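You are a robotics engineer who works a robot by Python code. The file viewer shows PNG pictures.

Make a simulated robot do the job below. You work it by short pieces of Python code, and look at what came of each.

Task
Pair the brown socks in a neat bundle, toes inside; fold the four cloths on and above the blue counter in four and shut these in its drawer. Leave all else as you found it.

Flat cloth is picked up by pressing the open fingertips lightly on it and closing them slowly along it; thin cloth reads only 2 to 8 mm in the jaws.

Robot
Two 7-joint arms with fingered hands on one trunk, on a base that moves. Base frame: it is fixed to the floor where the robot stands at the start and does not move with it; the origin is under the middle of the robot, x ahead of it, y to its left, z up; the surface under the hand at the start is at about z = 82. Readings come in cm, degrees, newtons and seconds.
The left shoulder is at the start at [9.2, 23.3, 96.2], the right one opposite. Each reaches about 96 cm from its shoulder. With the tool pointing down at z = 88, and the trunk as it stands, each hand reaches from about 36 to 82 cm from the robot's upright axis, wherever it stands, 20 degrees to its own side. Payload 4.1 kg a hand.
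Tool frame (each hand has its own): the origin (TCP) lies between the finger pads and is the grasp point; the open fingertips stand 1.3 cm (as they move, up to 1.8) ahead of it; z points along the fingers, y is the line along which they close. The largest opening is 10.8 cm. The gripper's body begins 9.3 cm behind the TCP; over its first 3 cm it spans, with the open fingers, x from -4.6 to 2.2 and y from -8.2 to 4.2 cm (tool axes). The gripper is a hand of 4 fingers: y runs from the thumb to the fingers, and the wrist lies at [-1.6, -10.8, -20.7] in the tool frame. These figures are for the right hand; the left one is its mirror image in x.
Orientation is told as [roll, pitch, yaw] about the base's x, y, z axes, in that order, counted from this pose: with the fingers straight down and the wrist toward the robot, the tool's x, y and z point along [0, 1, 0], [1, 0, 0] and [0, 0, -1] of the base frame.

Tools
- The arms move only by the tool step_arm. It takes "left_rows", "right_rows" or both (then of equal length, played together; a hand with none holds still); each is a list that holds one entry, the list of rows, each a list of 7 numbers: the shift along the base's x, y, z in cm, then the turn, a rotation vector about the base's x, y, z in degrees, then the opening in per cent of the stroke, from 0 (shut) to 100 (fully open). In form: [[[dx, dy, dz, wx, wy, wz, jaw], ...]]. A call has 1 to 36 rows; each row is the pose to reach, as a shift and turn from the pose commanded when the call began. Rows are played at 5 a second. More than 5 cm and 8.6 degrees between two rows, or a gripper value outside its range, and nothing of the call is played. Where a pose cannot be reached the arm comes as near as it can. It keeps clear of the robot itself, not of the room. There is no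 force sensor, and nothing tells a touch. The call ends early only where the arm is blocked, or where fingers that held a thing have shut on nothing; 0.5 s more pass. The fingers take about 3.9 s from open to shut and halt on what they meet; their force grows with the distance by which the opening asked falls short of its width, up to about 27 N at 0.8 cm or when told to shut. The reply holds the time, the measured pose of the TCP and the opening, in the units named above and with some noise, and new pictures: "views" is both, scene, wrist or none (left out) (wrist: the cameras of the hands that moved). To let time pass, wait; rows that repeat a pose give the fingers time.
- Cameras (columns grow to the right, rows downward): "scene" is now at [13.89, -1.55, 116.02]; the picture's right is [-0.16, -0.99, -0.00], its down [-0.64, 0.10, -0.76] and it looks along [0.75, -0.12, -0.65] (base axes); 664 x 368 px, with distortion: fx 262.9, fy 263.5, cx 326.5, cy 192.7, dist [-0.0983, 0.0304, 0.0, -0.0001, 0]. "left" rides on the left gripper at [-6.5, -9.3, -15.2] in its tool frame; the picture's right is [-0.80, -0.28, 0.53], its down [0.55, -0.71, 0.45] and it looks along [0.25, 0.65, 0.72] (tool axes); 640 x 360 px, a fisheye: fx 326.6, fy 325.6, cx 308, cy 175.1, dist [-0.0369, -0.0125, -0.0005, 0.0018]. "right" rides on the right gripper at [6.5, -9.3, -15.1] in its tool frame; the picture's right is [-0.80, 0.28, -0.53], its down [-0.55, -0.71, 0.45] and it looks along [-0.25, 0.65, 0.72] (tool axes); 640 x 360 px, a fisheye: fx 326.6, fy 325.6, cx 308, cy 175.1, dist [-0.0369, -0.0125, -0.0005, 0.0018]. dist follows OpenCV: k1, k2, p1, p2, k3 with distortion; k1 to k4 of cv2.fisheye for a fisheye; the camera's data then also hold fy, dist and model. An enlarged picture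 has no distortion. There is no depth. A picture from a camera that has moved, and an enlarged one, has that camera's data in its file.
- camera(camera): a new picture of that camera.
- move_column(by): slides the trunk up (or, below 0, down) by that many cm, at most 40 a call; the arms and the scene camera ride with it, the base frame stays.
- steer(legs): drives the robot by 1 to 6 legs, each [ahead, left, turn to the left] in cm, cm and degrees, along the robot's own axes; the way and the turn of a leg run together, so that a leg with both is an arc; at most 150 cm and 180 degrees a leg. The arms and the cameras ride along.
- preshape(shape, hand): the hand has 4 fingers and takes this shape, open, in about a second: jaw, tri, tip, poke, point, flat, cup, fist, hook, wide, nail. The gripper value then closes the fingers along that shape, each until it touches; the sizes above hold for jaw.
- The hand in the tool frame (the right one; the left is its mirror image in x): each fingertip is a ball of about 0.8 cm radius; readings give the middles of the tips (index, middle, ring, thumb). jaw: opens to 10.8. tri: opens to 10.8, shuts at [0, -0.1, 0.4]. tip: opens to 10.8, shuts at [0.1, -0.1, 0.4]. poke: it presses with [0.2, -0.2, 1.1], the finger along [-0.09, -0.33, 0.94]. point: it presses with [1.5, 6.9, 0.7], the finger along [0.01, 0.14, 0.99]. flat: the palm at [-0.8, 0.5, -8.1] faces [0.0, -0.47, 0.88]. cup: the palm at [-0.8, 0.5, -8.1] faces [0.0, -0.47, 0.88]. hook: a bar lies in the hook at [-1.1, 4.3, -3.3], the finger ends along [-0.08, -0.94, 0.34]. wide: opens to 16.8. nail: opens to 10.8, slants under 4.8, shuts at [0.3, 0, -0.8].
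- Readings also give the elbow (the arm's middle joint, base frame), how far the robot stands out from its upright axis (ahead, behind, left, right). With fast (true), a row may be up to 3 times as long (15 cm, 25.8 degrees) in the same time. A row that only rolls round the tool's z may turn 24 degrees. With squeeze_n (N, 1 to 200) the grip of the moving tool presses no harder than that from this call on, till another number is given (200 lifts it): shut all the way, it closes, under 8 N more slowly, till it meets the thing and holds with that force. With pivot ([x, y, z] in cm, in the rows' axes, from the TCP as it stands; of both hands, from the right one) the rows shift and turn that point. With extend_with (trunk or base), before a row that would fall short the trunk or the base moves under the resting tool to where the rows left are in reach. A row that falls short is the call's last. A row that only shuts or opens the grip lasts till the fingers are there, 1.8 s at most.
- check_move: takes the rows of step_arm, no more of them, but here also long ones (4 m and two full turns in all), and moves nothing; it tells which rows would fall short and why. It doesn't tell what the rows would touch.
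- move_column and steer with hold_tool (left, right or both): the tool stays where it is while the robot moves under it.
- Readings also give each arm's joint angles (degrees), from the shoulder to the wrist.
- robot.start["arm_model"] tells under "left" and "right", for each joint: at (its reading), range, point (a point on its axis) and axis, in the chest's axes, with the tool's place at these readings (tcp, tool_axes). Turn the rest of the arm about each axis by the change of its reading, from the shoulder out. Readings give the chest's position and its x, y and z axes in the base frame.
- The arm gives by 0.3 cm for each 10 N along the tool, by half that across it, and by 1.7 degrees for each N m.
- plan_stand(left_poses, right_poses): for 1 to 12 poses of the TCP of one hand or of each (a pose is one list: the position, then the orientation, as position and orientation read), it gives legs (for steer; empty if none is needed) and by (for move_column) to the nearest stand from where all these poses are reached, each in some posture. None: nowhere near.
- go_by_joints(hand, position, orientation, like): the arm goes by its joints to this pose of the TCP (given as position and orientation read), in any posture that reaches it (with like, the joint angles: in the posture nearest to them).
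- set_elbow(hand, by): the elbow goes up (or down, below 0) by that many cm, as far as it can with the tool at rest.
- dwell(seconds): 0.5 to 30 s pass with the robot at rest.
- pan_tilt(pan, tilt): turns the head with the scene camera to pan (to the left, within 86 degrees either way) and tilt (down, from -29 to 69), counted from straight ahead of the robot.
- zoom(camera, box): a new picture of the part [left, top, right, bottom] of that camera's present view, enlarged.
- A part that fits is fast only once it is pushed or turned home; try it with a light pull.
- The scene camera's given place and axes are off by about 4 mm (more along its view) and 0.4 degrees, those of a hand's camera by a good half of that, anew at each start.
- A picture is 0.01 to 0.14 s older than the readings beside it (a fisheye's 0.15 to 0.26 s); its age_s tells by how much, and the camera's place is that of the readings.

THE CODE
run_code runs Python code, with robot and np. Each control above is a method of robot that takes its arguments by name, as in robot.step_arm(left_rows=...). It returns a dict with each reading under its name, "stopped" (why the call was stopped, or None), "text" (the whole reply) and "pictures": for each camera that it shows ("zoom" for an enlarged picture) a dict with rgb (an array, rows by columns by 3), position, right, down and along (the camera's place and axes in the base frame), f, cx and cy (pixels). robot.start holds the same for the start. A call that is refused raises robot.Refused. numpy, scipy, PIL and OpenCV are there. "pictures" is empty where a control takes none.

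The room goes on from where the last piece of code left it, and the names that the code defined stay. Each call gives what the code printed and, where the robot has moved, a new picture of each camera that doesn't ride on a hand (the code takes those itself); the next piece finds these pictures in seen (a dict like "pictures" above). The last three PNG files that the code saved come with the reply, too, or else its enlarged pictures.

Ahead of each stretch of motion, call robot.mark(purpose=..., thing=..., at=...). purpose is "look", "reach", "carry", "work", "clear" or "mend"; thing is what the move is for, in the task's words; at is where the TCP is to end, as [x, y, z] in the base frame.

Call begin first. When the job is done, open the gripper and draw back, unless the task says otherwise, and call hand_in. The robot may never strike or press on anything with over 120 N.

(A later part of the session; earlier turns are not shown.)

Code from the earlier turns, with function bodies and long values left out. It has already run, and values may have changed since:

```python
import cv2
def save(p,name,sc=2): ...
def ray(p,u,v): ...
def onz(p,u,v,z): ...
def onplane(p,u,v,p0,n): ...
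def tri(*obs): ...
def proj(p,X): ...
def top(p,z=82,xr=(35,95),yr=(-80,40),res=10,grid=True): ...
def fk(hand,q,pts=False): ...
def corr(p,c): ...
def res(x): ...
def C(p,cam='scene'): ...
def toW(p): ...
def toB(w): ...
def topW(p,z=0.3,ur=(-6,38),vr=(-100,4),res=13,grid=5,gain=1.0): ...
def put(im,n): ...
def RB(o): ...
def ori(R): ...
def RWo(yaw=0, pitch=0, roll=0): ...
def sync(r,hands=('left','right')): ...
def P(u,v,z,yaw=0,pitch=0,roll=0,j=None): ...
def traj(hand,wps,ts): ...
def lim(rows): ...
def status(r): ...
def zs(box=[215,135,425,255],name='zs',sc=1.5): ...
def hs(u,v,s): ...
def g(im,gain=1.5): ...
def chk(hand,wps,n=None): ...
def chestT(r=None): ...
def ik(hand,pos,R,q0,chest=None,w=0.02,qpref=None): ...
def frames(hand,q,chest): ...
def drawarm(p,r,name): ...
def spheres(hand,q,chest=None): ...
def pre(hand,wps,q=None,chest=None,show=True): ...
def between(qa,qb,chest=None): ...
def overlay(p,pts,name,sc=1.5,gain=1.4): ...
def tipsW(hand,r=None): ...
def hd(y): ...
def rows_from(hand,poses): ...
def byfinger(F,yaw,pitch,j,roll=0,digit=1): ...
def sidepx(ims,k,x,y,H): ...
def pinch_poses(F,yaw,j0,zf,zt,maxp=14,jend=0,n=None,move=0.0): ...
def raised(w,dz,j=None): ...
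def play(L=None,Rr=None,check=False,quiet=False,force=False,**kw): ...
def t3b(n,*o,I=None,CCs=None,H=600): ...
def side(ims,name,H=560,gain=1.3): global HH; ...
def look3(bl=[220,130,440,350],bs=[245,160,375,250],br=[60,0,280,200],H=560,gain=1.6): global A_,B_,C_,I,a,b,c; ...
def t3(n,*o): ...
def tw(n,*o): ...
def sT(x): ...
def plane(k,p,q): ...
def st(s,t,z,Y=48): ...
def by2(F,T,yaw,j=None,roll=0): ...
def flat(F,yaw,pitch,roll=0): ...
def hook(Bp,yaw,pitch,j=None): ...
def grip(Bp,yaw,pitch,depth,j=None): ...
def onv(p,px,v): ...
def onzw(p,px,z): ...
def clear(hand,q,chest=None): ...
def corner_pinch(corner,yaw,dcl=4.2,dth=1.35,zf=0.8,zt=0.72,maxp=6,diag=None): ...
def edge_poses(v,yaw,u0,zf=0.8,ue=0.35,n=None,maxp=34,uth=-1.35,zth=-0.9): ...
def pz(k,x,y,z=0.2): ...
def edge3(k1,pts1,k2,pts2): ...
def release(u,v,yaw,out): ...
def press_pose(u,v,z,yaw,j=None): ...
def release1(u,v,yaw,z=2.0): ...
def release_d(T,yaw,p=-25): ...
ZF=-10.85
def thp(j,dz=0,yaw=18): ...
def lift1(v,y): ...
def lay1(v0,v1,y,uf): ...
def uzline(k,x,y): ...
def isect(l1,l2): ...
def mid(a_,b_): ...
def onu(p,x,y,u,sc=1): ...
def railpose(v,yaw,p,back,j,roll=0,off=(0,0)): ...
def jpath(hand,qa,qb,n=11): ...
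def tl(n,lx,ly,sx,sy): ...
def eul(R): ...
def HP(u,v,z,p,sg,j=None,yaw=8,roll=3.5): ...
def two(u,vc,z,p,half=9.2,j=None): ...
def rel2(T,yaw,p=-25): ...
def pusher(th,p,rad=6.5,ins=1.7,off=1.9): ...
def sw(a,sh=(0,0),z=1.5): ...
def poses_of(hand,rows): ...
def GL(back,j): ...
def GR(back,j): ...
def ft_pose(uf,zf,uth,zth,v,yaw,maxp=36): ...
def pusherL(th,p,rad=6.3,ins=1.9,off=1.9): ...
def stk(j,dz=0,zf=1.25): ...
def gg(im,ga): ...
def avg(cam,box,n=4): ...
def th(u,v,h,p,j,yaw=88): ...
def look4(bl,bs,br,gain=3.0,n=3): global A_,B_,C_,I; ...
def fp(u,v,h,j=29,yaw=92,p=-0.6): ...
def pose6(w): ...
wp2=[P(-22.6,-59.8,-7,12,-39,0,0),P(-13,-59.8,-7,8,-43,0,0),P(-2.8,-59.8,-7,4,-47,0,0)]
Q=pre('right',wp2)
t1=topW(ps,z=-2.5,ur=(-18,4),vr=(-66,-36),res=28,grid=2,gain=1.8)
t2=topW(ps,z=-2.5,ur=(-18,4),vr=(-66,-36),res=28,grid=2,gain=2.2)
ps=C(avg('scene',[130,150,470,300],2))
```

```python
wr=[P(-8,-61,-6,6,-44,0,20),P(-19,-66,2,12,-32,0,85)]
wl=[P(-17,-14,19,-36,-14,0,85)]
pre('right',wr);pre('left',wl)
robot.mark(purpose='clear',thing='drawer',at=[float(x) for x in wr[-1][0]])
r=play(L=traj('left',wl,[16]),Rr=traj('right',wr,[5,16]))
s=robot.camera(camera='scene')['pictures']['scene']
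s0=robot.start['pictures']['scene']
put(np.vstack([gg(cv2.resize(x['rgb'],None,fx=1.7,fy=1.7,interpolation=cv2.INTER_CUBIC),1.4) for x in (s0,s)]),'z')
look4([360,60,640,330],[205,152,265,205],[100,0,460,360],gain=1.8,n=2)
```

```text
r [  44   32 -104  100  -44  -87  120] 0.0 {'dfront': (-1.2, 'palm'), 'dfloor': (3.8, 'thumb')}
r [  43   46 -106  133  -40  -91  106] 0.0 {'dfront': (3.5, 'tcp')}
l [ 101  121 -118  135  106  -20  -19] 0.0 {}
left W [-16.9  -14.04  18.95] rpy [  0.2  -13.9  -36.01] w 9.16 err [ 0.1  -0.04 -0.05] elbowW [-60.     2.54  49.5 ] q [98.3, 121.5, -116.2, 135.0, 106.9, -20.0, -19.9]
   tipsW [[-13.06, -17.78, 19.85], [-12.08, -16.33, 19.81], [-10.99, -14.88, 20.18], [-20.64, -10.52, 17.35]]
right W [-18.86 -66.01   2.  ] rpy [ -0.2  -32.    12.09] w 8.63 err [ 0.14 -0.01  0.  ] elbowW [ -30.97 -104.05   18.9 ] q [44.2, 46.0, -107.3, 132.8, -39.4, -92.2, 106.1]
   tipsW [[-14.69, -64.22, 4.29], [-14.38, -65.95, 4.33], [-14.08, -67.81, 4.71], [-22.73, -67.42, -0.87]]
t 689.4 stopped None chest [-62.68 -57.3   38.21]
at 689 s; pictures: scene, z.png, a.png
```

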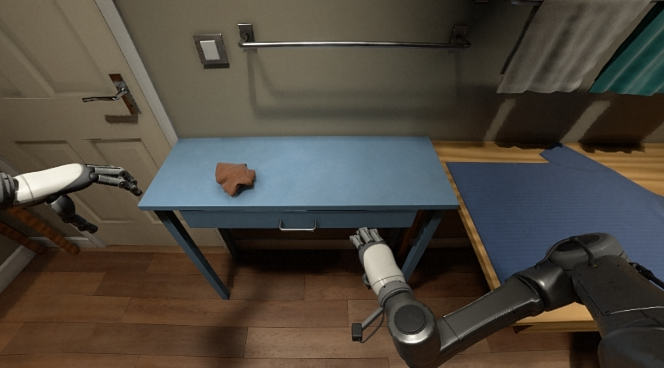

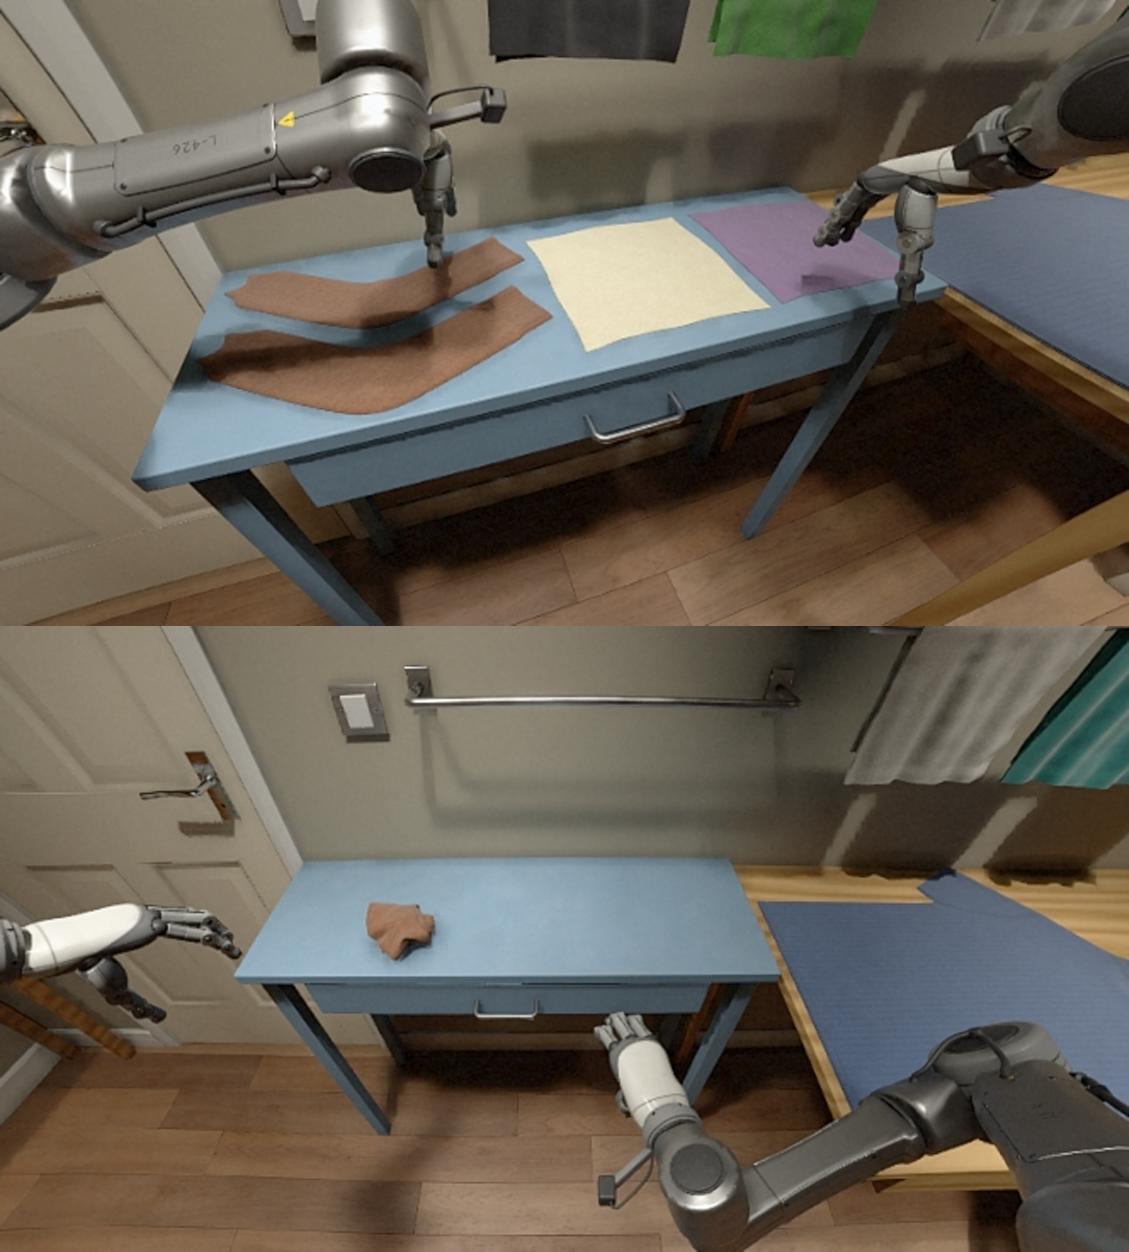

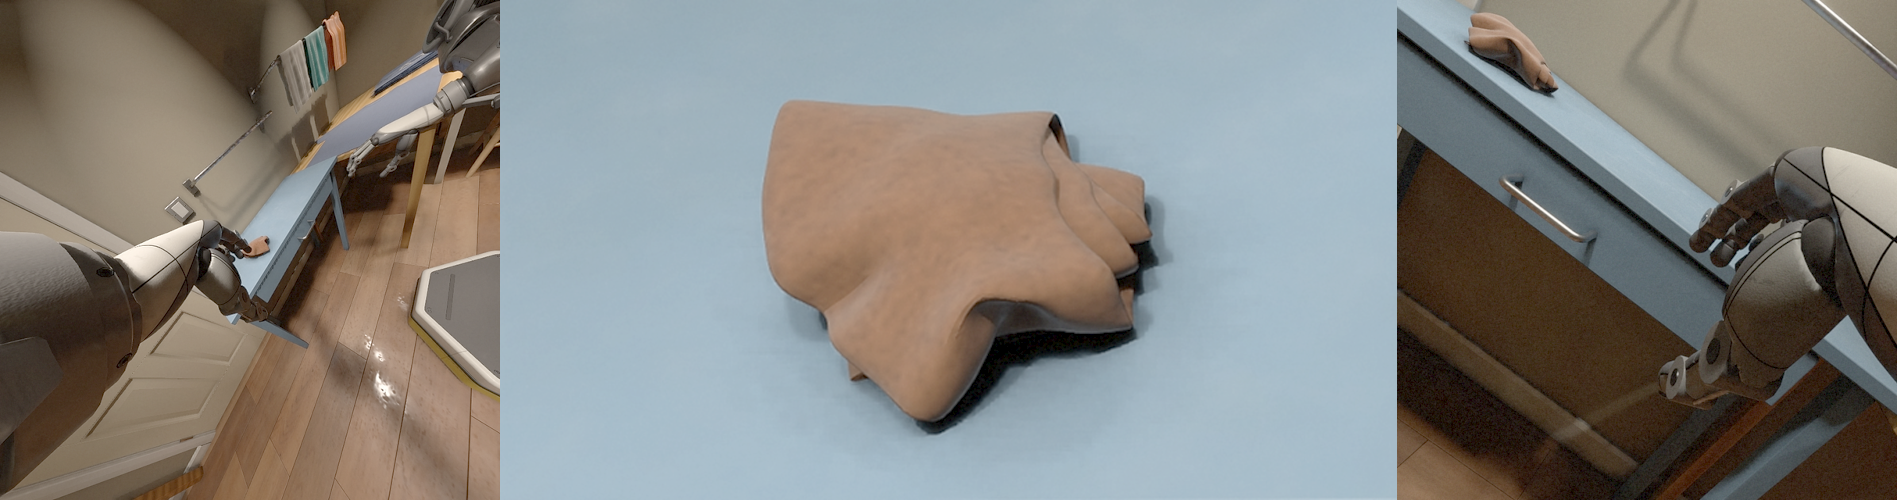

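Request:
hand_in()

```text
Handed in.
```

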